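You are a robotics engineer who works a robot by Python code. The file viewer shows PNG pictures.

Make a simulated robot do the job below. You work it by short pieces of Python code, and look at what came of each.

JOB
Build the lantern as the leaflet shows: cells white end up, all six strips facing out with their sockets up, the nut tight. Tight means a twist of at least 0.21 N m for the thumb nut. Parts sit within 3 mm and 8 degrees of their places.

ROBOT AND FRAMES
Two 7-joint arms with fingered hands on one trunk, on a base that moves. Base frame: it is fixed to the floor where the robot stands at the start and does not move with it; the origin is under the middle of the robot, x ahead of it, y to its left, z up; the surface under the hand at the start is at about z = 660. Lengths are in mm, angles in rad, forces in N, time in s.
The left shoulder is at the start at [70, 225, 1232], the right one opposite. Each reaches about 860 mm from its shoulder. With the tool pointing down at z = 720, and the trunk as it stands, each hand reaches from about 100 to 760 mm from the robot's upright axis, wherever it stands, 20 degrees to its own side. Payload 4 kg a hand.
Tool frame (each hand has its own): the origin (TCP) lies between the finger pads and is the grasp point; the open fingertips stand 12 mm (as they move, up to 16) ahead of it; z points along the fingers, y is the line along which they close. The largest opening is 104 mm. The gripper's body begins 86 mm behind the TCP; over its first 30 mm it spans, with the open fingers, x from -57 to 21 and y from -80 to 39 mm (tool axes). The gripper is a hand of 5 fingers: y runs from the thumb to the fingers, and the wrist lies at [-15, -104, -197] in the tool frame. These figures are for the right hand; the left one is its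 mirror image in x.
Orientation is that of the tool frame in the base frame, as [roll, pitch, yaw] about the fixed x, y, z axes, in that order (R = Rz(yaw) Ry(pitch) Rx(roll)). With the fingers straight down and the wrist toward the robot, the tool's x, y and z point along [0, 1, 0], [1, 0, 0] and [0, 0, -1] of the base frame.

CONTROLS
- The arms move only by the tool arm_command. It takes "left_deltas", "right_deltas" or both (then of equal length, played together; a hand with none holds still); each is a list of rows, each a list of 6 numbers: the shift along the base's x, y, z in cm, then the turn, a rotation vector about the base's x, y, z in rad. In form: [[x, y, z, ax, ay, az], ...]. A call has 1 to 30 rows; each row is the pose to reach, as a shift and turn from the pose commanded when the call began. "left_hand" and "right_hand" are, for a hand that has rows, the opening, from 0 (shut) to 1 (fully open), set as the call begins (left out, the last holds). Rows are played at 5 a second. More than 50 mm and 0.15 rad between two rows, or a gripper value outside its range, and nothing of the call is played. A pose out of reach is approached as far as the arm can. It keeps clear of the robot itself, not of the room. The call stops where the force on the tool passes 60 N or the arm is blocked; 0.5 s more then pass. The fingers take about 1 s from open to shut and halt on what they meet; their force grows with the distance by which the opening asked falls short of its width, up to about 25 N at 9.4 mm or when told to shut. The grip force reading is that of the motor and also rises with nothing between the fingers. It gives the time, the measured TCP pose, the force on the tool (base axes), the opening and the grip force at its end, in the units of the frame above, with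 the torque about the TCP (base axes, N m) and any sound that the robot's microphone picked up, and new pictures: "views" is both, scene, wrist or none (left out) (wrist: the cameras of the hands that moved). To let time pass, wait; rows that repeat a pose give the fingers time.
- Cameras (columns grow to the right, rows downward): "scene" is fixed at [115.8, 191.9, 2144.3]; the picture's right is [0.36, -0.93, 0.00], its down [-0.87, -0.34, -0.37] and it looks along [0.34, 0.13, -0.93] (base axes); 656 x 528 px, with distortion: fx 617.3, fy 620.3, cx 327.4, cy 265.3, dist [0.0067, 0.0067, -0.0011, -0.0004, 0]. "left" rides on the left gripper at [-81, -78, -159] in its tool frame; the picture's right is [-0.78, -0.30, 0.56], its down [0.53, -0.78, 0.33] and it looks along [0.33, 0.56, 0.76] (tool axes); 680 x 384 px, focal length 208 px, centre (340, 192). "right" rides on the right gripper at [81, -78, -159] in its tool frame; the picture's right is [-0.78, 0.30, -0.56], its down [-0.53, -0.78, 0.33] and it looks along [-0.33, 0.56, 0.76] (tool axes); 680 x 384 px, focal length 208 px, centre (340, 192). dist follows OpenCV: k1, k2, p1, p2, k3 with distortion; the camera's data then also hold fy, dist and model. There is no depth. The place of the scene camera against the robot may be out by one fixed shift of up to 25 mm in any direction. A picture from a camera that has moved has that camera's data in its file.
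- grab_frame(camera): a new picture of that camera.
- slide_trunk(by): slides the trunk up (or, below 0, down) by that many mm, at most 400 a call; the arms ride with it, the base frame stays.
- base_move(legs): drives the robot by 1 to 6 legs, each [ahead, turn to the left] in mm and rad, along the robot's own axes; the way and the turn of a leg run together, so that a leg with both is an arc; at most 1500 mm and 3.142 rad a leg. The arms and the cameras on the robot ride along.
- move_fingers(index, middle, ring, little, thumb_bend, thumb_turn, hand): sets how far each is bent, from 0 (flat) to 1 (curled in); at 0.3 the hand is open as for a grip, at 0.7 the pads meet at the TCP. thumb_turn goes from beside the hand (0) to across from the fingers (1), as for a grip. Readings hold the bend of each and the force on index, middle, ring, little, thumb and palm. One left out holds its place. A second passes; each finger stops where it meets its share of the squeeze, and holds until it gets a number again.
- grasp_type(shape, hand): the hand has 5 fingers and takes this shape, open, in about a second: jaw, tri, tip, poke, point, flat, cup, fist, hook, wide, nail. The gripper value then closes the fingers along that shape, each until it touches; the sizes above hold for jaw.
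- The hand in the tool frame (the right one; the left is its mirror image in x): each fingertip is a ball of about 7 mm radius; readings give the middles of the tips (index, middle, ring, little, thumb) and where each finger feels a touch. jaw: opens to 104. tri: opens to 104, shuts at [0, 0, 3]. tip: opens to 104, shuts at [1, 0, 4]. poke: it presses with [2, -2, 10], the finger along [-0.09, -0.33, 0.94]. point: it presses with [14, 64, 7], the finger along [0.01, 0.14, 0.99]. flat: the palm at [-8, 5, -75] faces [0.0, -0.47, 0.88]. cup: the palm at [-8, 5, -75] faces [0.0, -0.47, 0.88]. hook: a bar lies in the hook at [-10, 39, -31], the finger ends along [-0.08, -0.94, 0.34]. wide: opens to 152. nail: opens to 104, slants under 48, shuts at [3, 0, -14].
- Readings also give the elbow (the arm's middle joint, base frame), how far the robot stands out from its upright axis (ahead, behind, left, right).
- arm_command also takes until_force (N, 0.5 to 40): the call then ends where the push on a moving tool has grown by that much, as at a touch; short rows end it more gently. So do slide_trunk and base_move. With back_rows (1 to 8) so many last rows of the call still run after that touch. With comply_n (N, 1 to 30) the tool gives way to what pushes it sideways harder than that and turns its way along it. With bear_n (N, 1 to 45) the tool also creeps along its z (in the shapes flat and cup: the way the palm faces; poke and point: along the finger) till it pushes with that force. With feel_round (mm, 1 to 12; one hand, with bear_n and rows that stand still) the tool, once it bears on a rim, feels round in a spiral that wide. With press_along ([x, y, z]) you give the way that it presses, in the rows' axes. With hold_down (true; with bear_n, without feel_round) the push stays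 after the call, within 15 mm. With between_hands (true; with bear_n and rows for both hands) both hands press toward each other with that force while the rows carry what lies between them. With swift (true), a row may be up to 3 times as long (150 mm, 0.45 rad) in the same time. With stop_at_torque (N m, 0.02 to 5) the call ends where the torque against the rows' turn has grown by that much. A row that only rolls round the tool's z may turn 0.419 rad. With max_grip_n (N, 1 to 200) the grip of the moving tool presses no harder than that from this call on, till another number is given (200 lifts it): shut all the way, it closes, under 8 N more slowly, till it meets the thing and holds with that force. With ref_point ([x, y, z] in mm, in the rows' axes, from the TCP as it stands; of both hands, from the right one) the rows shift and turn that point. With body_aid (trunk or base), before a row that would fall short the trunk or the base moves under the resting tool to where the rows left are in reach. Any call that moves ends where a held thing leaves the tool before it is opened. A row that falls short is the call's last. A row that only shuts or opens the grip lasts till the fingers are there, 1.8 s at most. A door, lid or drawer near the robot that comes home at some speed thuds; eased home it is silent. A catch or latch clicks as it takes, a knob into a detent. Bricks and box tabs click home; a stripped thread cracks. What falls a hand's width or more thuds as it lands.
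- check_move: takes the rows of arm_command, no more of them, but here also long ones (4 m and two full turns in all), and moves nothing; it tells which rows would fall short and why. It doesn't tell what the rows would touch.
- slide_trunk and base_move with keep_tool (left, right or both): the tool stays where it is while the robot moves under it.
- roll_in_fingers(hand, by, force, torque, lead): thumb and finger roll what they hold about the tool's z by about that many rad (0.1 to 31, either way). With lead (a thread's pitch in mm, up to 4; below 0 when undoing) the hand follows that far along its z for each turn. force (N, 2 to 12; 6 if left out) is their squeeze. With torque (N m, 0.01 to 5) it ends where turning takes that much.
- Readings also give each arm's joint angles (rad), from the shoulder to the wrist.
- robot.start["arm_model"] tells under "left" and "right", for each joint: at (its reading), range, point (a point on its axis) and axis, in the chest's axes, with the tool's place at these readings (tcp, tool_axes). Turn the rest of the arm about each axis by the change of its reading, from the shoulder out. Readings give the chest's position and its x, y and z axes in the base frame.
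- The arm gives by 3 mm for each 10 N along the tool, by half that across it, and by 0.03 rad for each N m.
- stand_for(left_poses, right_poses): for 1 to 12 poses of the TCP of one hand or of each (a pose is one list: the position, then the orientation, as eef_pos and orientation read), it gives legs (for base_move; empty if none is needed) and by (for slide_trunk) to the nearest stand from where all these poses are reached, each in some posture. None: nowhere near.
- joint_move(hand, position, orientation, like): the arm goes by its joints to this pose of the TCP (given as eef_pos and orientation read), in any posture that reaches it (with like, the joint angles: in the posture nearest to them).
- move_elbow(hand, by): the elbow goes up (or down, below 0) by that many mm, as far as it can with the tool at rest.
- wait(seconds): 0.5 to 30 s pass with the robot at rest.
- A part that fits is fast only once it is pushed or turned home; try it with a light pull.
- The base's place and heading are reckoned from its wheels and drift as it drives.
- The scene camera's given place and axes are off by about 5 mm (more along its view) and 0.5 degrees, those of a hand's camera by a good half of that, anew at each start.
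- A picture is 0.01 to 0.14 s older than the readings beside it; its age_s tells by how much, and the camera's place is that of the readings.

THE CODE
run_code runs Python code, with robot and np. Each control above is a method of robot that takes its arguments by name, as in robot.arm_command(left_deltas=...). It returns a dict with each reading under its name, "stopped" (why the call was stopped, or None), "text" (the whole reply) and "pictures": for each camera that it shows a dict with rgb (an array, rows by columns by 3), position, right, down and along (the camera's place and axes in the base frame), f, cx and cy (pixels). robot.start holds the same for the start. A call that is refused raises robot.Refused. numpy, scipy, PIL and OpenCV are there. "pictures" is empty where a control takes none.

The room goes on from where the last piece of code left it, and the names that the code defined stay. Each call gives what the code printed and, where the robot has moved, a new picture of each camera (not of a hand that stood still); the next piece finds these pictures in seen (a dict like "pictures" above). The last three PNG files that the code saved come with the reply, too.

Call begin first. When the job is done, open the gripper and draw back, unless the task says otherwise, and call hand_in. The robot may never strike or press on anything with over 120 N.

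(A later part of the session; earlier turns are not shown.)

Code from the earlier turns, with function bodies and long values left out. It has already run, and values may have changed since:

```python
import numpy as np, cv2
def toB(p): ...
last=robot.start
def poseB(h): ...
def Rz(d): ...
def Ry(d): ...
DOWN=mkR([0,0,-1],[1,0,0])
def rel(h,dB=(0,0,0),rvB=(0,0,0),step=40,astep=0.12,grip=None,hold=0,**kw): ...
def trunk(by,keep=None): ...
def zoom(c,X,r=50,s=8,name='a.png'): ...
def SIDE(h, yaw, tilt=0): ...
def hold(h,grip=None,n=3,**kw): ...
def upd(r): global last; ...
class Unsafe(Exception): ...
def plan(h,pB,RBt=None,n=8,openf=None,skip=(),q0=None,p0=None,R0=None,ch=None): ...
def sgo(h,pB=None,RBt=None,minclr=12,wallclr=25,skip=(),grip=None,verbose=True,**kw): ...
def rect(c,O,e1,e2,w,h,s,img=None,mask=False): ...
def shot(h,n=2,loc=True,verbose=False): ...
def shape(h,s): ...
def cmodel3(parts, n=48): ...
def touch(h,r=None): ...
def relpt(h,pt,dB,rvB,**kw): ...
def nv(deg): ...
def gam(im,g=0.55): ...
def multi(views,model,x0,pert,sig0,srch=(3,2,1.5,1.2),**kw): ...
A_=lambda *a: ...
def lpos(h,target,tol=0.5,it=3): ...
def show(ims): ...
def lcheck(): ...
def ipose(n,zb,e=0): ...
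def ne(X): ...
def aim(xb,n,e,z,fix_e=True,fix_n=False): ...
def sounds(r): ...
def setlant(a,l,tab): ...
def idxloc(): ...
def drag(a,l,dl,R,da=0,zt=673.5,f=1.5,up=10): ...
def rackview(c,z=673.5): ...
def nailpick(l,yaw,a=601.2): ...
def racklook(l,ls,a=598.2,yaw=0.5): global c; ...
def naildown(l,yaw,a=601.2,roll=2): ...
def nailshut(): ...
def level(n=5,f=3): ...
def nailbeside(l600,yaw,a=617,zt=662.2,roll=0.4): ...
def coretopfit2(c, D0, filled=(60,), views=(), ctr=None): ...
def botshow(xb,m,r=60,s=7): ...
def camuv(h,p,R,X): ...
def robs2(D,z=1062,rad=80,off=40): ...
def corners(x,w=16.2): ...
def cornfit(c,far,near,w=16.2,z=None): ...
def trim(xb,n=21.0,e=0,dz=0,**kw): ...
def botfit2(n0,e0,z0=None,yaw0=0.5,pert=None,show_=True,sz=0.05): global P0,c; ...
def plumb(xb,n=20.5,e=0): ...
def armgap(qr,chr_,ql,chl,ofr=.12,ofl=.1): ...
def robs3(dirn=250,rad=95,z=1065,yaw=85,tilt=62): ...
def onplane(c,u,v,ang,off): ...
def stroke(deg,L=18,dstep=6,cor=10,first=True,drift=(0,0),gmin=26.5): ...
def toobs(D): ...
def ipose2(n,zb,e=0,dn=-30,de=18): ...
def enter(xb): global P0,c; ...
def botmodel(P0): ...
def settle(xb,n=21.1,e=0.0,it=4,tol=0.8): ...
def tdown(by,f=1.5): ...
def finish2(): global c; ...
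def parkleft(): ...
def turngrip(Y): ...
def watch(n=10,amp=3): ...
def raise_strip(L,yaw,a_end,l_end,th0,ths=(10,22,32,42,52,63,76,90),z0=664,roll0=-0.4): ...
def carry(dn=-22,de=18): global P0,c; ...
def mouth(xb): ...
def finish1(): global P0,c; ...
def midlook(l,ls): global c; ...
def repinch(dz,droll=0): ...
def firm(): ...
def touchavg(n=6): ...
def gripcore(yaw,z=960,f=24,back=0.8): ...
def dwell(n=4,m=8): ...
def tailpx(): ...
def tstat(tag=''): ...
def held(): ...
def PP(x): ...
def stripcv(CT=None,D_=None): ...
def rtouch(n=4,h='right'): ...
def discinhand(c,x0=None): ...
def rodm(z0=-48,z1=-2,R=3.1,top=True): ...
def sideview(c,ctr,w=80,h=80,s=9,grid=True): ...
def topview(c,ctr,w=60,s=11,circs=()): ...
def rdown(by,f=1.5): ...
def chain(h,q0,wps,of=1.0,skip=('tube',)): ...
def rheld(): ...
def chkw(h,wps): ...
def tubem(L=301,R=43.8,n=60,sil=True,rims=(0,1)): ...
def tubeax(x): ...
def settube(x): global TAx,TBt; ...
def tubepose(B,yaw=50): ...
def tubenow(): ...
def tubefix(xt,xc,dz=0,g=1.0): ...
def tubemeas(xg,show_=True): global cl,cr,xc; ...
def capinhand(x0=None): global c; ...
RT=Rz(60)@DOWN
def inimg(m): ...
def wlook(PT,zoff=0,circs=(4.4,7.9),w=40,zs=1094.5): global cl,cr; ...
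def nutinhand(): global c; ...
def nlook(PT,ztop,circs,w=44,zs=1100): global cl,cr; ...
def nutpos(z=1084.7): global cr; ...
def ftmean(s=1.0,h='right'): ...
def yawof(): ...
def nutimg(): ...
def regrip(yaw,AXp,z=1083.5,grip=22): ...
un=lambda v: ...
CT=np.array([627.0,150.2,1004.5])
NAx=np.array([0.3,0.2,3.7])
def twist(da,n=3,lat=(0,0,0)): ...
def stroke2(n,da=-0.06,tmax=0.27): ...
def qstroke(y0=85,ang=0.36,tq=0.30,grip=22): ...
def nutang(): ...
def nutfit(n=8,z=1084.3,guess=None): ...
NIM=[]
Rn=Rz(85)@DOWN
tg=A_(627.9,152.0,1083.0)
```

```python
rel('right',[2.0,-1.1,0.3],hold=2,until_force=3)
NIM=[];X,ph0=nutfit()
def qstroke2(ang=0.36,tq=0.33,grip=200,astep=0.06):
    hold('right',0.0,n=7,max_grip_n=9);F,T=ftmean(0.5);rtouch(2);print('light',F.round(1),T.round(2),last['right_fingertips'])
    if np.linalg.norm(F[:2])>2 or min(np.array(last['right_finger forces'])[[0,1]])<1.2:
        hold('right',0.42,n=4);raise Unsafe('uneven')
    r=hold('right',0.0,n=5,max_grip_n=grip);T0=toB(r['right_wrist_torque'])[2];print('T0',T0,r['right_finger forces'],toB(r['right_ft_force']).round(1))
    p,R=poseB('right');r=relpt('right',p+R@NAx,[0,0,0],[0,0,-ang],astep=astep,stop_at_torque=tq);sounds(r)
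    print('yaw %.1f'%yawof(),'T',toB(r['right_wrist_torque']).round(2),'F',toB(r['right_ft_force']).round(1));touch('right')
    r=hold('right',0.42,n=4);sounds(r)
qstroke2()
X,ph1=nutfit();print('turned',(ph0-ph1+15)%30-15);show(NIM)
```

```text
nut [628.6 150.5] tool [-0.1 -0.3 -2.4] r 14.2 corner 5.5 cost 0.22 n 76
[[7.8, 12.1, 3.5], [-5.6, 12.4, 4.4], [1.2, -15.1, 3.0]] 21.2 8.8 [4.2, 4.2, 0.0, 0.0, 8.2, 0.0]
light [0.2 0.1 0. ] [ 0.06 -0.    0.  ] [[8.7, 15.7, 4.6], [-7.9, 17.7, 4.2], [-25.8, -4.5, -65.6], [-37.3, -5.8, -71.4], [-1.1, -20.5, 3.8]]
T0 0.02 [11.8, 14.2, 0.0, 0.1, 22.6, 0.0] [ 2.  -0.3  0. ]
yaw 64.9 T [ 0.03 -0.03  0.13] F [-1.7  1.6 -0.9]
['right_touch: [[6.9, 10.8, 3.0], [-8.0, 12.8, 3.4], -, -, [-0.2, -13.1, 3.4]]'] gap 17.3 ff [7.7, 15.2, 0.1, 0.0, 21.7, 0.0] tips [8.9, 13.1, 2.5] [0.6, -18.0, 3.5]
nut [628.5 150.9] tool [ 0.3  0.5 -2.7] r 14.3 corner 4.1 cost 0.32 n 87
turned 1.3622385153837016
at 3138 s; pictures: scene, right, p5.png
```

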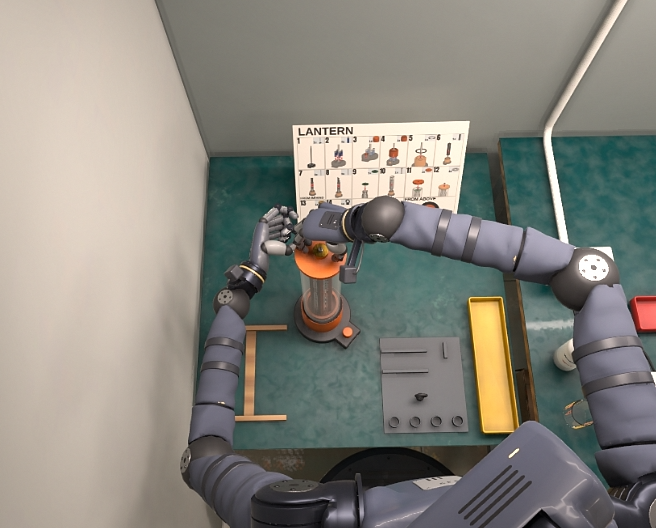

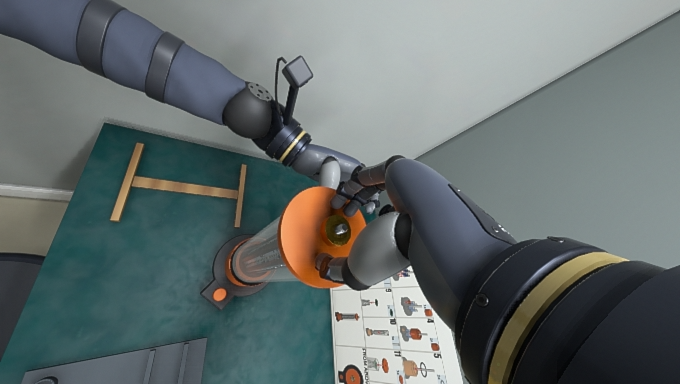

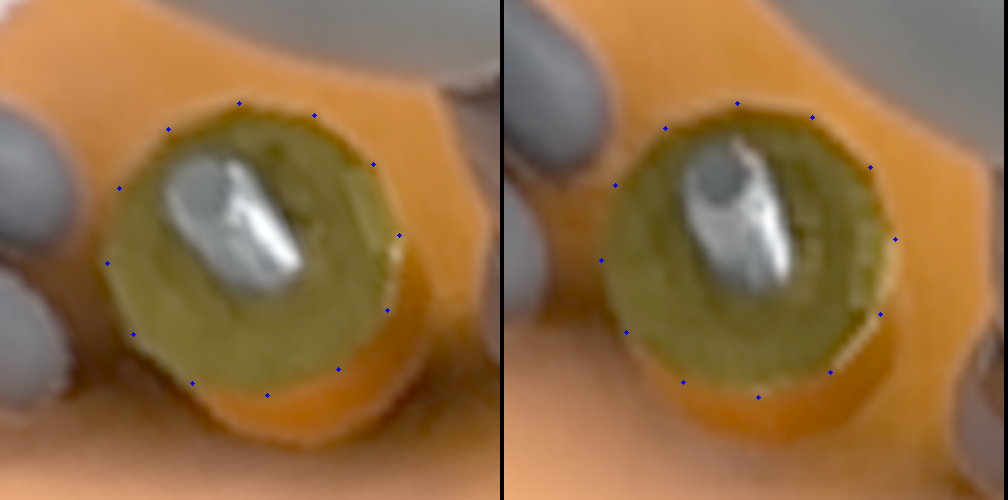

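```python
def centre(yaw,want=(0.0,-0.2),z=1082.8):
    p,R=poseB('right');dy=np.radians(yaw-yawof())
    relpt('right',p+R@NAx,[0,0,z-p[2]],[0,0,dy],astep=0.08,hold=2,until_force=4)
    for it in range(2):
        X,ph=nutfit(4);p,R=poseB('right');t=R.T@(X-p);e=t[:2]+(t[2]+2.4)*np.array([0.51,-0.49])-want
        if np.abs(e).max()<0.7 or it==1:break
        rel('right',R@np.r_[e,0]*0.9,hold=2,until_force=3)
    return ph
def loadtest(n=7,da=0.04):
    hold('right',0.0,n=7,max_grip_n=9);F,T=ftmean(0.5);touch('right');print('light',F.round(1),T.round(2))
    if np.linalg.norm(F[:2])>2 or min(np.array(last['right_finger forces'])[[0,1]])<1.2:
        hold('right',0.42,n=4);raise Unsafe('uneven')
    r=hold('right',0.0,n=5,max_grip_n=200);print('T0',toB(r['right_wrist_torque'])[2],r['right_finger forces'],toB(r['right_ft_force']).round(1))
    pk=0;F=np.zeros(3)
    for k in range(n):
        p,R=poseB('right');lat=np.r_[np.clip(F[:2]*0.2,-.6,.6),0] if np.linalg.norm(F[:2])>1.2 else np.zeros(3)
        r=relpt('right',p+R@NAx,lat,[0,0,-(0.08 if k==0 else da)],astep=0.04);sounds(r)
        Ts=[toB(r['right_wrist_torque'])[2]];Fs=[toB(r['right_ft_force'])]
        for j in range(3):
            r=robot.grab_frame(camera='scene')
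            if 'right_wrist_torque' not in r:r=upd(robot.wait(seconds=0.5))
            Ts.append(toB(r['right_wrist_torque'])[2]);Fs.append(toB(r['right_ft_force']))
        F=np.mean(Fs,0);t=np.mean(Ts);pk=max(pk,t)
        print('yaw %.1f'%yawof(),np.round(Ts,2),'mean %.3f'%t,F.round(1),np.array(last['right_finger forces'])[[0,1,4]],last['right_fingertips'][4])
        if t<pk-0.05 or t>0.31 or np.linalg.norm(F[:2])>3.8:break
    r=hold('right',0.42,n=4);sounds(r);return pk
NIM=[];ph0=centre(78);pk=loadtest();X,ph1=nutfit();print('turned',(ph0-ph1+15)%30-15)
```

```text
nut [630.1 150.7] tool [-0.8  1.5 -1.1] r 14.2 corner 4.7 cost 0.25 n 76
nut [629.6 151.4] tool [-0.8  0.1 -1.3] r 14.2 corner 4.8 cost 0.21 n 80
['right_touch: [[6.0, 11.6, 2.9], [-6.6, 13.3, 4.2], -, -, [-1.8, -14.7, 2.4]]'] gap 22.5 ff [1.8, 3.4, 0.0, 0.0, 5.1, 0.1] tips [9.8, 16.7, 3.1] [1.5, -20.0, 3.4]
light [-1.4  0.6 -0.1] [0.   0.01 0.02]
T0 -0.02 [10.6, 12.8, 0.0, 0.0, 21.5, 0.1] [-2.2  0.1 -0.7]
yaw 73.3 [-0.01  0.03  0.03  0.  ] mean 0.012 [-2.9  0.2 -0. ] [10.1 14.4 22.4] [-0.2, -19.5, 2.8]
yaw 71.2 [0.12 0.08 0.08 0.06] mean 0.085 [-2.7 -0.9  0.3] [ 8.8 12.3 21.4] [-1.4, -18.0, 2.7]
yaw 68.9 [0.12 0.09 0.09 0.13] mean 0.107 [-1.1  1.6 -0.3] [ 7.9 14.8 20.6] [-1.4, -18.0, 2.7]
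yaw 66.7 [0.14 0.13 0.12 0.16] mean 0.138 [-1.5  0.5 -0. ] [ 7.6 14.8 21.5] [-1.4, -18.0, 2.7]
yaw 64.5 [0.19 0.1  0.12 0.11] mean 0.130 [-1.5 -0.4 -0.2] [10.  17.4 22.8] [0.4, -19.6, 1.9]
yaw 62.2 [0.19 0.22 0.2  0.18] mean 0.198 [ 0.3  1.5 -0.1] [10.7 12.8 19.2] [4.1, -16.0, 1.9]
yaw 59.3 [-0.08 -0.12 -0.04 -0.11] mean -0.088 [ 3.7 -1.4  0. ] [11.  23.3 22.9] [1.6, -16.8, 3.5]
nut [627.8 151.1] tool [-0.6  0.5 -1.6] r 14.2 corner 5.7 cost 0.27 n 86
turned -0.9601132136287198
at 3162 s; pictures: scene, right
```

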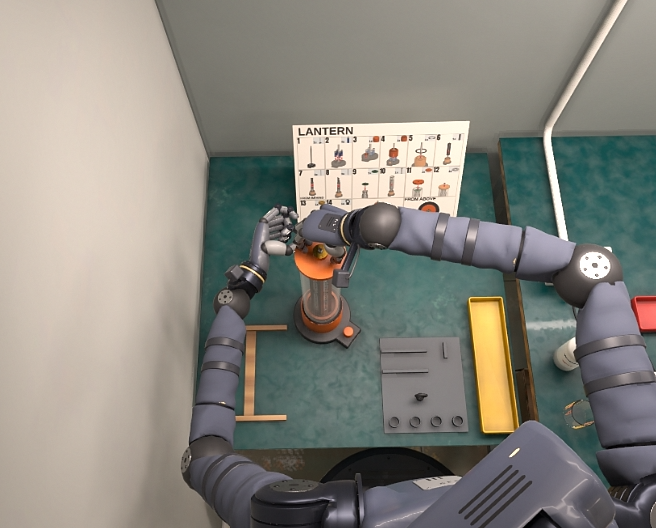

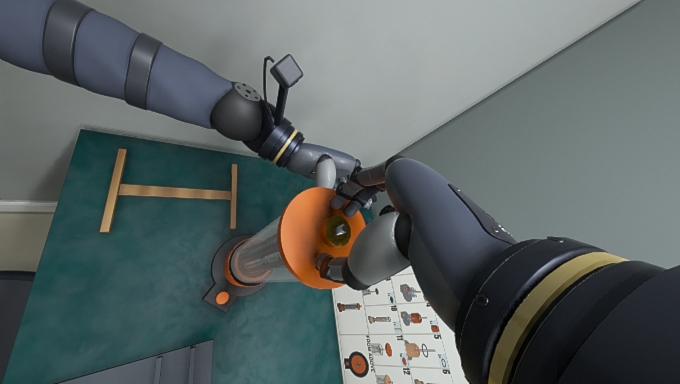

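```python
def fstroke(lead=8,ang=0.26,astep=0.13,tq=0.33,want=(0.5,0.0),base=60):
    global PH
    yaw=base+PH+lead
    ph0=centre(yaw,want)
    hold('right',0.0,n=7,max_grip_n=9);F,T=ftmean(0.5);touch('right');print('light',F.round(1),T.round(2))
    if np.linalg.norm(F[:2])>2 or min(np.array(last['right_finger forces'])[[0,1]])<1.2:
        hold('right',0.42,n=4);print('uneven');return 0
    r=hold('right',0.0,n=4,max_grip_n=200);print('T0',toB(r['right_wrist_torque'])[2],r['right_finger forces'],toB(r['right_ft_force']).round(1))
    p,R=poseB('right');r=relpt('right',p+R@NAx,[0,0,0],[0,0,-ang],astep=astep+1e-4,stop_at_torque=tq);sounds(r)
    print('yaw %.1f'%yawof(),'T',toB(r['right_wrist_torque']).round(2),'F',toB(r['right_ft_force']).round(1));touch('right')
    r=hold('right',0.42,n=4);sounds(r)
    X,ph1=nutfit();d=(ph0-ph1+15)%30-15;print('turned',round(d,1));PH=PH+((ph1-PH+15)%30-15);return d
PH=5.0;NIM=[]
d=fstroke()
```

```text
nut [627.3 151.4] tool [ 0.3  0.2 -1.2] r 14.2 corner 5.7 cost 0.29 n 79
nut [628.  151.3] tool [0.2 0.9 0.2] r 14.2 corner 5.6 cost 0.29 n 85
['right_touch: [[6.2, 10.8, 4.6], [-8.2, 11.7, 3.6], -, -, [-0.7, -15.2, 3.4]]'] gap 20.3 ff [4.0, 5.2, 0.1, 0.0, 7.0, 0.0] tips [9.1, 14.9, 3.9] [0.3, -20.0, 2.8]
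light [-0.2  2.3  0.2] [ 0.02  0.01 -0.03]
uneven
at 3169 s; pictures: scene, right
```

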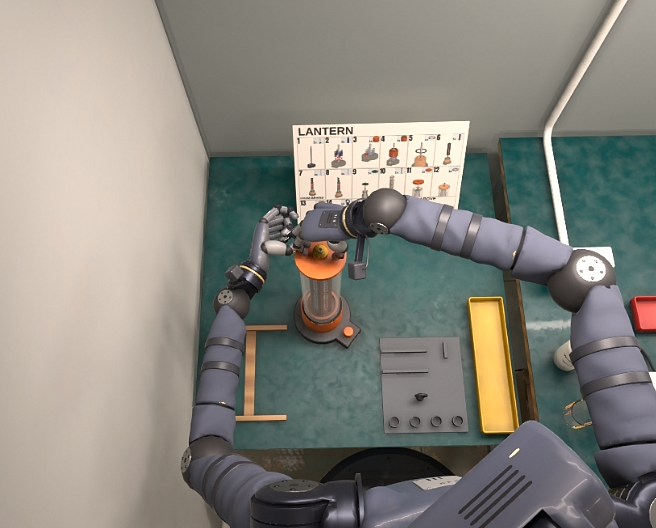

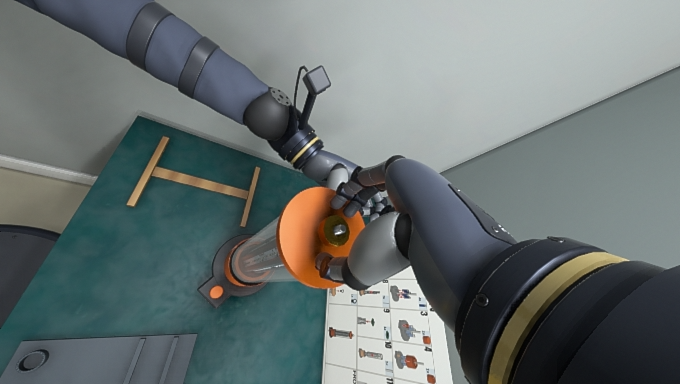

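```python
def nullF(it=3,tol=0.9):
    for k in range(it):
        F,T=ftmean(0.5)
        if np.linalg.norm(F[:2])<tol:break
        rel('right',np.r_[np.clip(F[:2]*0.35,-1,1),0],hold=1)
    return F,T
def fstroke(lead=8,ang=0.26,astep=0.13,tq=0.33,want=(0.5,-0.7),base=60):
    global PH
    yaw=base+PH+lead
    ph0=centre(yaw,want)
    hold('right',0.0,n=7,max_grip_n=9);F,T=nullF();touch('right');print('light',F.round(1),T.round(2))
    if np.linalg.norm(F[:2])>2 or min(np.array(last['right_finger forces'])[[0,1]])<1.2:
        hold('right',0.42,n=4);print('uneven');return 0
    r=hold('right',0.0,n=4,max_grip_n=200);print('T0',toB(r['right_wrist_torque'])[2],r['right_finger forces'],toB(r['right_ft_force']).round(1))
    p,R=poseB('right');r=relpt('right',p+R@NAx,[0,0,0],[0,0,-ang],astep=astep+1e-4,stop_at_torque=tq);sounds(r)
    print('yaw %.1f'%yawof(),'T',toB(r['right_wrist_torque']).round(2),'F',toB(r['right_ft_force']).round(1));touch('right')
    r=hold('right',0.42,n=4);sounds(r)
    X,ph1=nutfit();d=(ph0-ph1+15)%30-15;print('turned',round(d,1));PH=PH+((ph1-PH+15)%30-15);return d
d=fstroke()
```

```text
nut [627.2 151.9] tool [ 0.3  0.4 -0.5] r 14.2 corner 4.8 cost 0.28 n 80
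nut [628.4 151.2] tool [-0.6  0.5 -0.6] r 14.2 corner 5.5 cost 0.23 n 78
['right_touch: [[6.2, 11.4, 3.5], [-6.8, 12.1, 4.0], -, -, [-0.4, -15.3, 3.1]]'] gap 22.9 ff [3.2, 4.8, 0.1, 0.0, 7.8, 0.0] tips [8.2, 14.9, 4.2] [1.4, -19.7, 2.7]
light [ 0.3 -0.5 -0.3] [-0.02  0.01  0.  ]
T0 -0.03 [11.3, 12.8, 0.0, 0.0, 22.5, 0.1] [-0.8 -0.6  1.2]
yaw 58.6 T [ 0.04 -0.05  0.19] F [-4.1  1.5  0.2]
['right_touch: [[8.1, 8.6, 2.7], [-10.0, 12.8, 4.9], -, -, [-3.9, -14.2, 2.4]]'] gap 16.5 ff [8.3, 14.7, 0.0, 0.0, 23.0, 0.0] tips [10.8, 12.1, 3.3] [-4.3, -18.8, 2.2]
nut [627.4 151.7] tool [-0.2 -0.3 -1.1] r 14.4 corner 5.9 cost 0.42 n 88
turned -0.4
at 3180 s; pictures: scene, right
```

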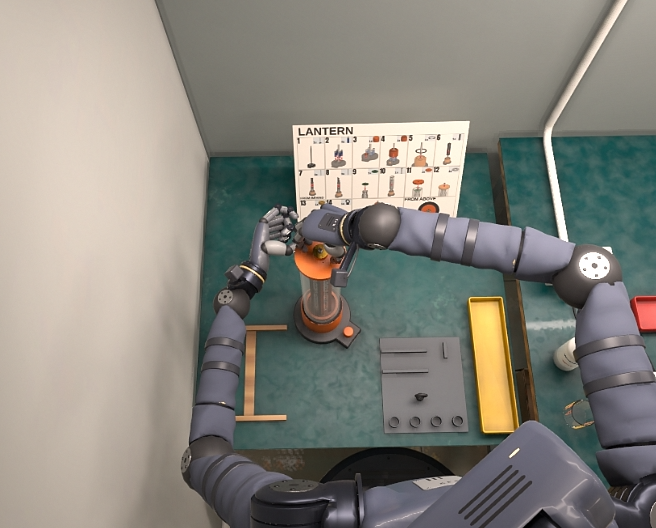

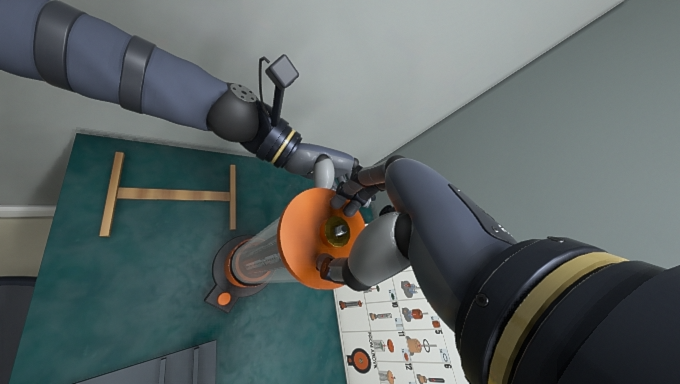

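```python
def fstroke(lead=8,ang=0.33,astep=0.11,tq=0.33,want=(0.5,-0.7),base=60,sx=3.2):
    global PH
    yaw=base+PH+lead
    ph0=centre(yaw,want)
    hold('right',0.0,n=7,max_grip_n=9);F,T=nullF();touch('right');print('light',F.round(1),T.round(2))
    if np.linalg.norm(F[:2])>2 or min(np.array(last['right_finger forces'])[[0,1]])<1.2:
        hold('right',0.42,n=4);print('uneven');return 0
    r=hold('right',0.0,n=4,max_grip_n=200);print('T0',toB(r['right_wrist_torque'])[2],r['right_finger forces'],toB(r['right_ft_force']).round(1))
    p,R=poseB('right');r=relpt('right',p+R@NAx,Rz(-np.degrees(ang)/2)@R[:,0]*sx,[0,0,-ang],astep=astep+1e-4,stop_at_torque=tq);sounds(r)
    p,R=poseB('right');print('yaw %.1f'%yawof(),'T',toB(r['right_wrist_torque']).round(2),'F tool',(R.T@toB(r['right_ft_force'])).round(1));touch('right');print(r['right_fingertips'])
    r=hold('right',0.42,n=4);sounds(r)
    X,ph1=nutfit();d=(ph0-ph1+15)%30-15;print('turned',round(d,1));PH=PH+((ph1-PH+15)%30-15);return d
d=fstroke(lead=10)
```

```text
nut [628.5 151.5] tool [-0.8 -0.1  0.1] r 14.2 corner 4.5 cost 0.32 n 85
nut [628.3 151.4] tool [-1.7  1.9  0.5] r 14.2 corner 5.3 cost 0.33 n 85
['right_touch: [[7.2, 10.5, 4.3], [-7.1, 12.9, 3.2], -, -, [-0.5, -14.3, 2.7]]'] gap 21.0 ff [4.8, 4.2, 0.0, 0.0, 8.2, 0.0] tips [9.2, 16.1, 3.6] [-0.8, -18.9, 3.8]
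light [-1.   0.7 -0.2] [ 0.03  0.03 -0.01]
T0 0.01 [11.9, 11.3, 0.0, 0.0, 21.7, 0.0] [-1.9  1.3  0. ]
yaw 57.1 T [ 0.04 -0.06  0.12] F tool [ 0.5  0.1 -0.1]
['right_touch: [[6.4, 9.1, 3.0], [-8.0, 14.9, 3.9], -, -, [-4.4, -13.2, 1.7]]'] gap 17.3 ff [8.4, 13.1, 0.1, 0.0, 19.2, 0.1] tips [8.6, 12.6, 3.9] [-5.6, -17.9, 2.0]
[[8.6, 12.6, 3.9], [-8.0, 18.0, 4.0], [-24.9, -4.0, -64.5], [-37.2, -5.8, -70.8], [-5.6, -17.9, 2.0]]
nut [625. 155.] tool [-1.7  2.5 -0.4] r 14.1 corner 25.6 cost 5.05 n 37
turned 9.8
at 3192 s; pictures: scene, right
```

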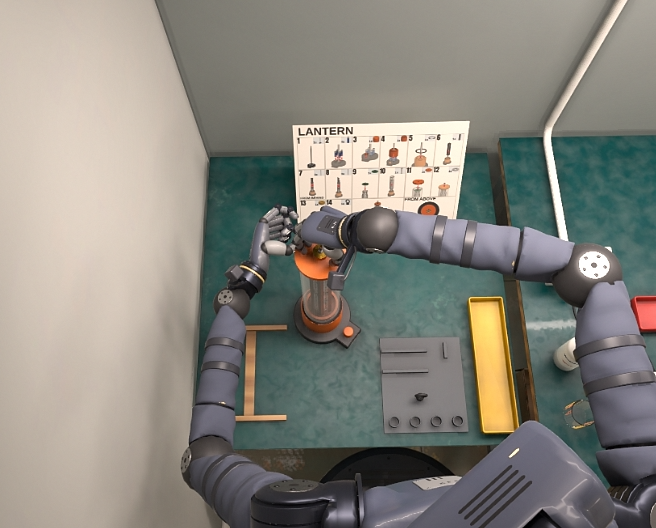

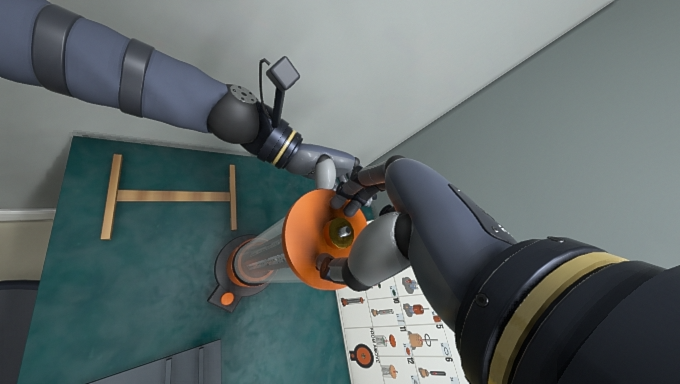

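```python
NIM=[];X,ph=nutfit(8,guess=A_(628,151.3,0));PH=5.0+((ph-5+15)%30-15)
_nutfit=nutfit
XN=X.copy()
def nutfit(n=8,z=1084.3,guess=None):
    global XN
    X,ph=_nutfit(n,z,XN);XN=X.copy();return X,ph
d=fstroke(lead=14,ang=0.33,astep=0.055,tq=0.24,sx=0.8)
```

```text
nut [627.1 151.9] tool [-5.1  1.1 -0.5] r 14.4 corner 3.4 cost 0.39 n 93
nut [627.8 151.9] tool [-5.7 -1.  -1.4] r 14.2 corner 4.9 cost 0.70 n 85
nut [628.5 151.1] tool [ 0.7  0.7 -2. ] r 14.2 corner 3.7 cost 0.22 n 73
['right_touch: [[6.8, 10.9, 3.1], [-7.1, 11.5, 3.3], -, -, [-0.1, -16.1, 2.5]]'] gap 20.8 ff [4.0, 5.2, 0.0, 0.0, 8.5, 0.0] tips [9.6, 17.1, 4.0] [0.7, -21.0, 3.3]
light [-0.2  0.7  0.8] [-0.01 -0.03 -0.02]
T0 -0.07 [10.8, 11.1, 0.0, 0.2, 22.8, 0.0] [-1.1  1.   1.1]
yaw 58.7 T [ 0.03 -0.03  0.17] F tool [ 4.  -1.5 -0.5]
['right_touch: [[7.0, 8.9, 3.3], [-8.8, 13.0, 4.7], -, -, [-4.1, -15.0, 2.3]]'] gap 15.2 ff [8.3, 14.7, 0.0, 0.0, 23.5, 0.1] tips [9.0, 11.9, 3.5] [-3.9, -19.2, 2.2]
[[9.0, 11.9, 3.5], [-9.9, 17.3, 4.7], [-24.8, -3.9, -66.1], [-36.8, -5.8, -71.1], [-3.9, -19.2, 2.2]]
nut [628.8 151.1] tool [-0.8 -1.2 -2.2] r 14.5 corner 2.5 cost 0.43 n 88
turned 1.2
at 3204 s; pictures: scene, right
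```

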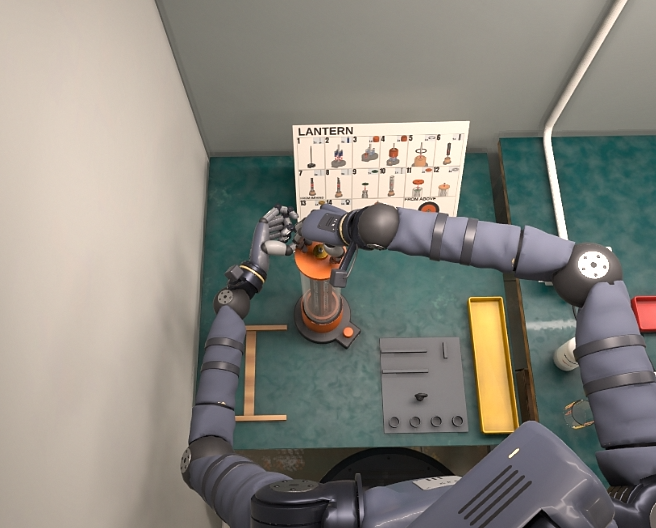

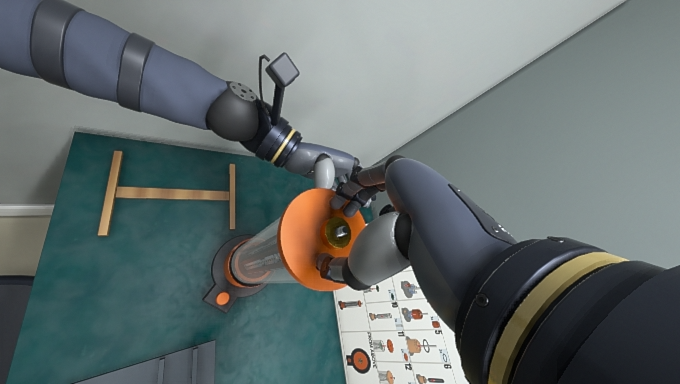

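```python
def fstroke(lead=1,ang=0.30,astep=0.036,tq=0.33,want=(0.0,-0.5),base=90,sx=0,grip=20,nread=2):
    global PH
    yaw=base+PH+lead
    ph0=centre(yaw,want)
    hold('right',0.0,n=7,max_grip_n=9);F,T=nullF();touch('right');print('light',F.round(1),T.round(2))
    if np.linalg.norm(F[:2])>2 or min(np.array(last['right_finger forces'])[[0,1]])<1.2:
        hold('right',0.42,n=4);print('uneven');return 0
    r=hold('right',0.0,n=6,max_grip_n=grip);print('T0',toB(r['right_wrist_torque'])[2],r['right_finger forces'],toB(r['right_ft_force']).round(1))
    p,R=poseB('right');r=relpt('right',p+R@NAx,Rz(-np.degrees(ang)/2)@R[:,0]*sx,[0,0,-ang],astep=astep+1e-4,stop_at_torque=tq);sounds(r)
    Ts=[toB(r['right_wrist_torque'])[2]];p,R=poseB('right');F=R.T@toB(r['right_ft_force'])
    for k in range(nread):r=upd(robot.wait(seconds=0.5));Ts.append(toB(r['right_wrist_torque'])[2])
    print('yaw %.1f'%yawof(),'Tz',np.round(Ts,2),'F tool',F.round(1));touch('right');print(r['right_fingertips'])
    r=hold('right',0.42,n=4);sounds(r)
    X,ph1=nutfit();d=(ph0-ph1+15)%30-15;print('turned',round(d,1));PH=PH+((ph1-PH+15)%30-15);return d
PH=3.0
chkw('right',[(poseB('right')[0],Rz(95)@DOWN)])
d=fstroke()
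```

```text
4 every row is in reach
nut [628.  150.5] tool [-0.1 -1.9 -1.7] r 14.2 corner 2.9 cost 0.26 n 79
nut [628.3 150.7] tool [ 0.6  0.1 -2. ] r 14.2 corner 3.3 cost 0.22 n 72
['right_touch: [[6.7, 11.7, 4.1], [-5.1, 12.0, 4.1], -, -, [0.2, -16.3, 3.2]]'] gap 21.2 ff [4.4, 3.1, 0.1, 0.0, 8.4, 0.0] tips [8.7, 15.9, 3.8] [0.0, -21.5, 2.6]
light [-0.5 -0.7 -0.1] [-0.03 -0.04  0.04]
T0 0.0 [10.4, 9.0, 0.0, 0.1, 17.5, 0.0] [ 0.1 -0.6 -0.4]
yaw 77.3 Tz [0.18 0.24 0.28] F tool [ 0.8 -1.2  0.5]
['right_touch: [[7.6, 11.4, 4.5], [-7.9, 10.6, 4.8], -, -, [-1.3, -16.5, 2.9]]'] gap 16.5 ff [12.2, 8.1, 0.1, 0.0, 21.9, 0.0] tips [10.6, 14.5, 3.7] [-1.7, -20.0, 3.3]
[[10.6, 14.5, 3.7], [-8.7, 16.0, 4.9], [-24.8, -4.9, -65.5], [-37.0, -5.9, -71.4], [-1.7, -20.0, 3.3]]
nut [627.7 151.1] tool [ 0.  -1.2 -1.6] r 14.2 corner 3.0 cost 0.35 n 81
turned 0.3
at 3218 s; pictures: scene, right
```

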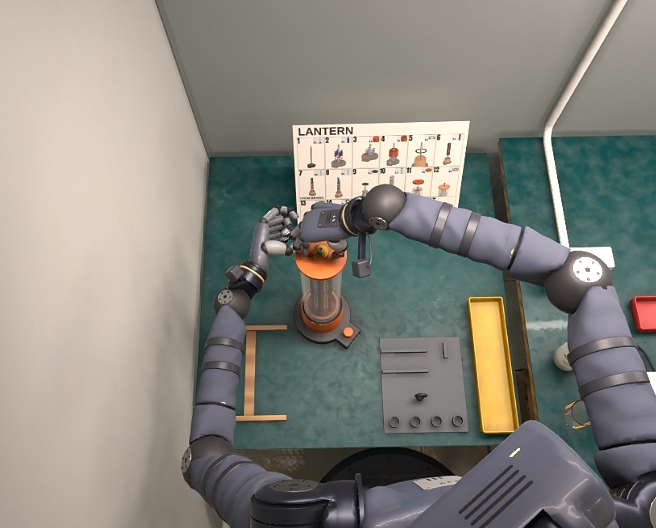

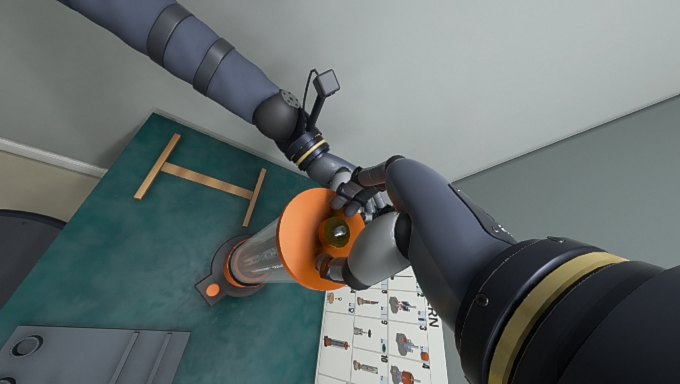

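```python
d=fstroke(ang=0.38,nread=6,tq=0.36)
```

```text
nut [628.8 150.5] tool [ 0.  -2.1 -1.2] r 14.2 corner 1.2 cost 0.17 n 78
nut [627.9 150.5] tool [ 0.7  2.4 -0.8] r 14.2 corner 2.3 cost 0.25 n 71
['right_touch: [[7.3, 12.5, 3.8], [-4.7, 12.4, 4.4], -, -, [1.7, -13.4, 3.4]]'] gap 22.6 ff [3.8, 4.1, 0.1, 0.0, 6.0, 0.0] tips [7.3, 17.9, 3.8] [-0.3, -19.8, 2.9]
light [-0.7  1.2 -0.1] [-0.01 -0.03 -0.03]
T0 0.0 [6.9, 5.2, 0.0, 0.0, 12.2, 0.0] [ 0.4 -0.3 -0.2]
yaw 72.6 Tz [0.28 0.32 0.28 0.27 0.3  0.25 0.31] F tool [-1.6  0.9 -0.4]
['right_touch: [[7.9, 12.7, 3.5], [-7.1, 12.5, 3.9], -, -, [1.7, -13.8, 1.7]]'] gap 19.1 ff [12.3, 7.4, 0.0, 0.0, 22.4, 0.0] tips [9.0, 16.7, 4.0] [0.6, -17.8, 2.1]
[[9.0, 16.7, 4.0], [-9.2, 16.3, 3.9], [-25.9, -4.2, -66.7], [-36.8, -5.9, -69.6], [0.6, -17.8, 2.1]]
nut [628.6 150.7] tool [ 1.7  0.5 -0.5] r 14.2 corner 27.3 cost 0.26 n 82
turned 5.0
at 3237 s; pictures: scene, right
```

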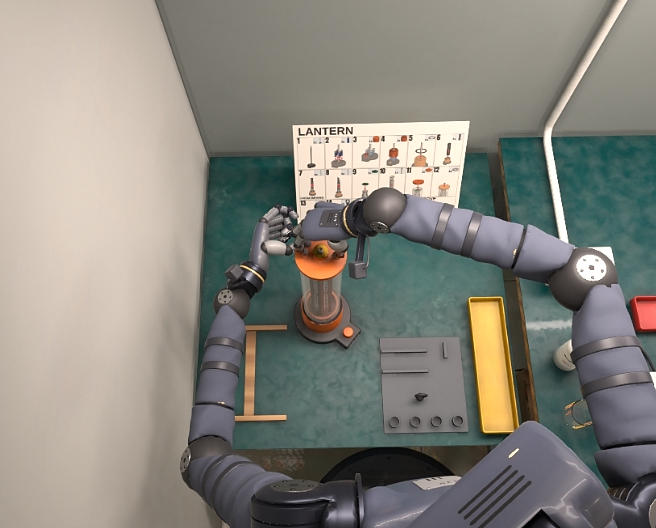

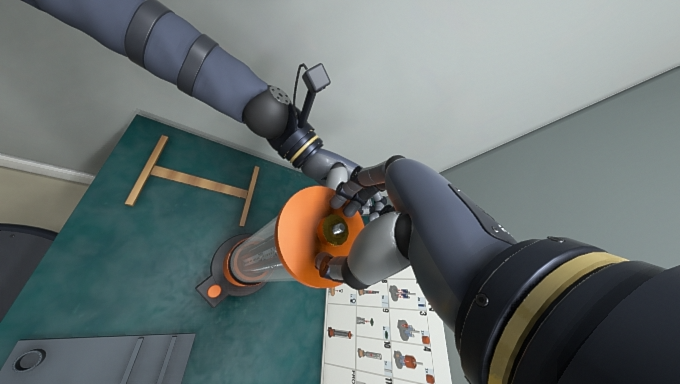

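```python
r=rdown(-48,3);touch('right');print(lcheck())
cl=shot('left',4);cr=shot('right',4)
show([sideview(cl,A_(CT[0]+1.5,CT[1]+1,1078),w=70,h=50,s=12)])
sgo('right',A_(560,-20,1135),RT,step=30,skip=('rod',))
shape('right','tip');hold('right',0.25,n=4,max_grip_n=8);print(last['right_fingertips'],last['right_finger_gap'])
sgo('left',A_(705,250,1010),SIDE('left',-55,0),step=15,astep=0.08,wallclr=20,minclr=15,until_force=4)
sgo('left',A_(640,315,1000),SIDE('left',-25,5),step=30,astep=0.1,wallclr=20);parkleft()
sgo('right',A_(470,-120,1020),Rz(20)@DOWN,step=35)
trunk(1230-last['chest position'][2],'left');print(lcheck())
sgo('right',A_(465,-110,770),Rz(5)@DOWN,step=25,astep=0.1)
c1=shot('right',6)
show([gam(zoom(c1,A_(420,-81,683),r=32,s=12,name=None))])
```

```text
None [-0.3  0.2 -0.7] [ 631.5  149.7 1130.9]
[] gap 43.1 ff [0.0, 0.1, 0.1, 0.0, 0.0, 0.0] tips [9.6, 28.7, 3.8] [-0.4, -29.7, 3.5]
[ 258.14  320.84 1082.8 ]
e dir [-0.98 -0.22  0.  ] cam [ 593.9  304.8 1090.1] 4
right [ 559.2  -18.9 1134.9] elb [ 441. -412. 1389.] [(113, 'capl', 6), (123, 'core', 6)]
[[1.6, 20.2, 3.5], [-8.6, -3.7, -46.7], [-25.6, -6.6, -56.2], [-35.6, -9.7, -61.8], [0.4, -21.0, 2.7]] 24.3
left [ 705.2  249.5 1009.2] elb [ 208.  324. 1076.] [(57, 'core', 34), (60, 'wall', 65)]
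left [ 637.7  315.6 1001.1] elb [ 115.  237. 1048.] [(68, 'wall', 41), (95, 'core', 34)]
left [568.9 339.6 848.1] elb [ 115.  286. 1058.] plan [ 109.  250. 1050.] [(67, 'wall', 41, 0.1), (97, 'capl', 51, 1.0)]
right [ 471.9 -119.9 1021. ] elb [ 385. -473. 1284.] [(214, 'capl', 2), (221, 'core', 2)]
trunk None 1230.3
[112.61 319.93 929.2 ]
right [ 465.7 -107.7  771.8] elb [ 381. -429. 1065.] [(101, 'table', 34), (119, 'psu', 64)]
at 3258 s; pictures: scene, right, left, p6.png, p0.png
```

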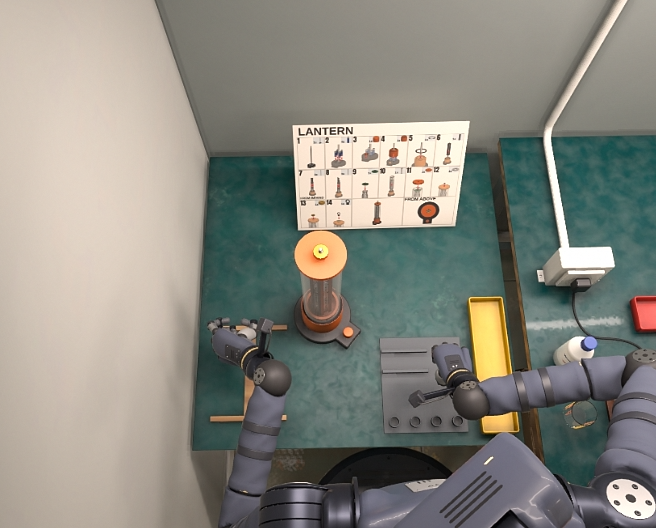

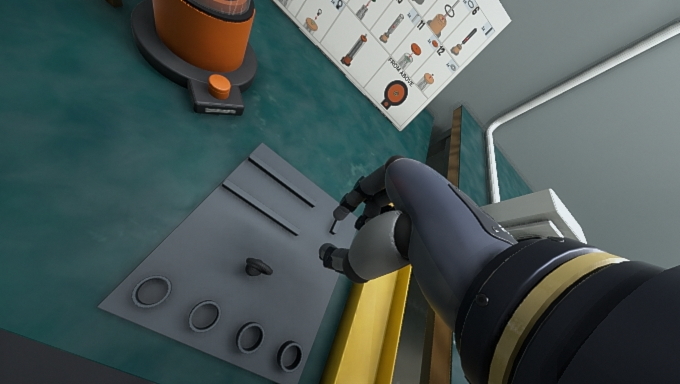

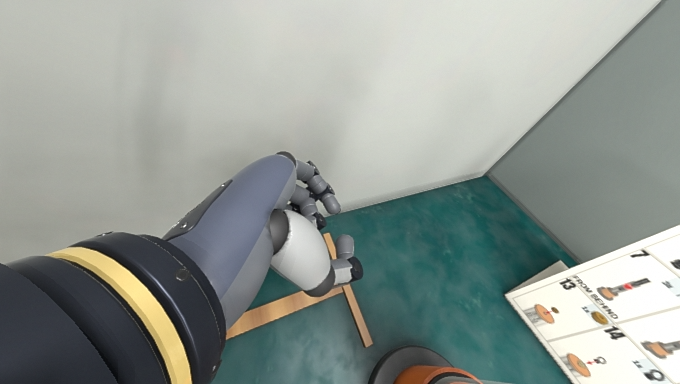

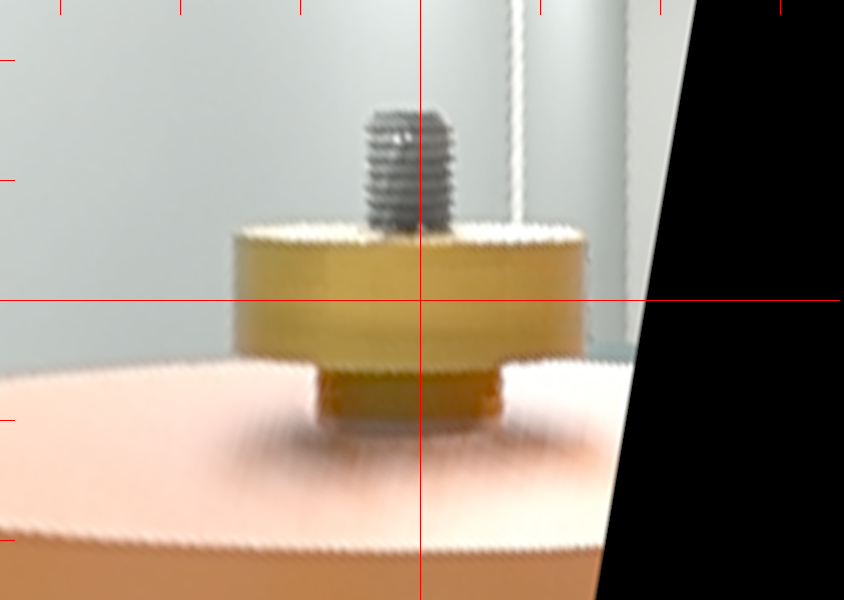

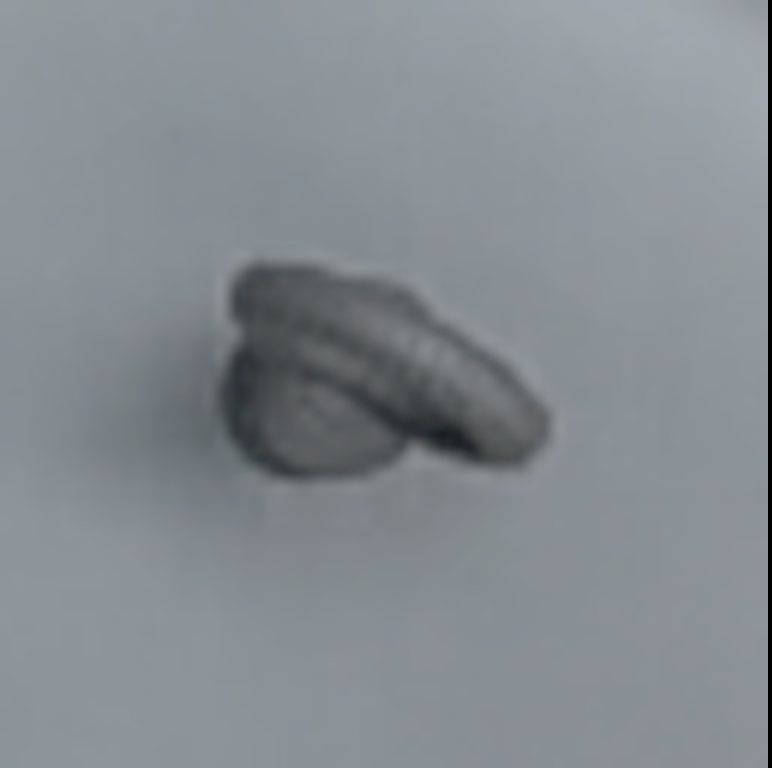

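```python
Rv_=Ry(-35)@Rz(55)@DOWN;print(Rv_[:,2])
Pv_=A_(490,-45,725)
print(Pv_+Rv_@A_(81,-78,-159))
chkw('right',[(A_(480,-70,770),Rz(40)@DOWN),(Pv_,Rv_)]);print(plan('right',Pv_,Rv_)[1:])
sgo('right',A_(480,-70,770),Rz(40)@DOWN,step=25,astep=0.1)
sgo('right',Pv_,Rv_,step=15,astep=0.08,until_force=4)
c2=shot('right',8)
show([gam(zoom(c2,A_(420,-81,683),r=32,s=12,name=None)),gam(rect(c2,A_(420.5,-81+30,665.8+50),A_(0,-1,0),A_(0,0,-1),60,60,12))])
```

```text
[ 0.57  0.   -0.82]
[307.8  -62.43 791.53]
8 every row is in reach
(np.float64(8.119403302524613e-05), array([ 407.32, -370.76, 1054.4 ]), [(48, 'table', 34, 1.0), (109, 'btn', 6, 1.0), (114, 'bottle', 55, 1.0), (119, 'psu', 64, 0.12), (127, 'tray', 34, 0.12)])
right [479.6 -71.9 768.1] elb [ 410. -422. 1108.] [(97, 'table', 34), (145, 'bottle', 59)]
right [490.3 -44.1 725.1] elb [ 376. -395. 1033.] [(48, 'table', 34), (103, 'psu', 64)]
at 3262 s; pictures: scene, right, p1.png
```

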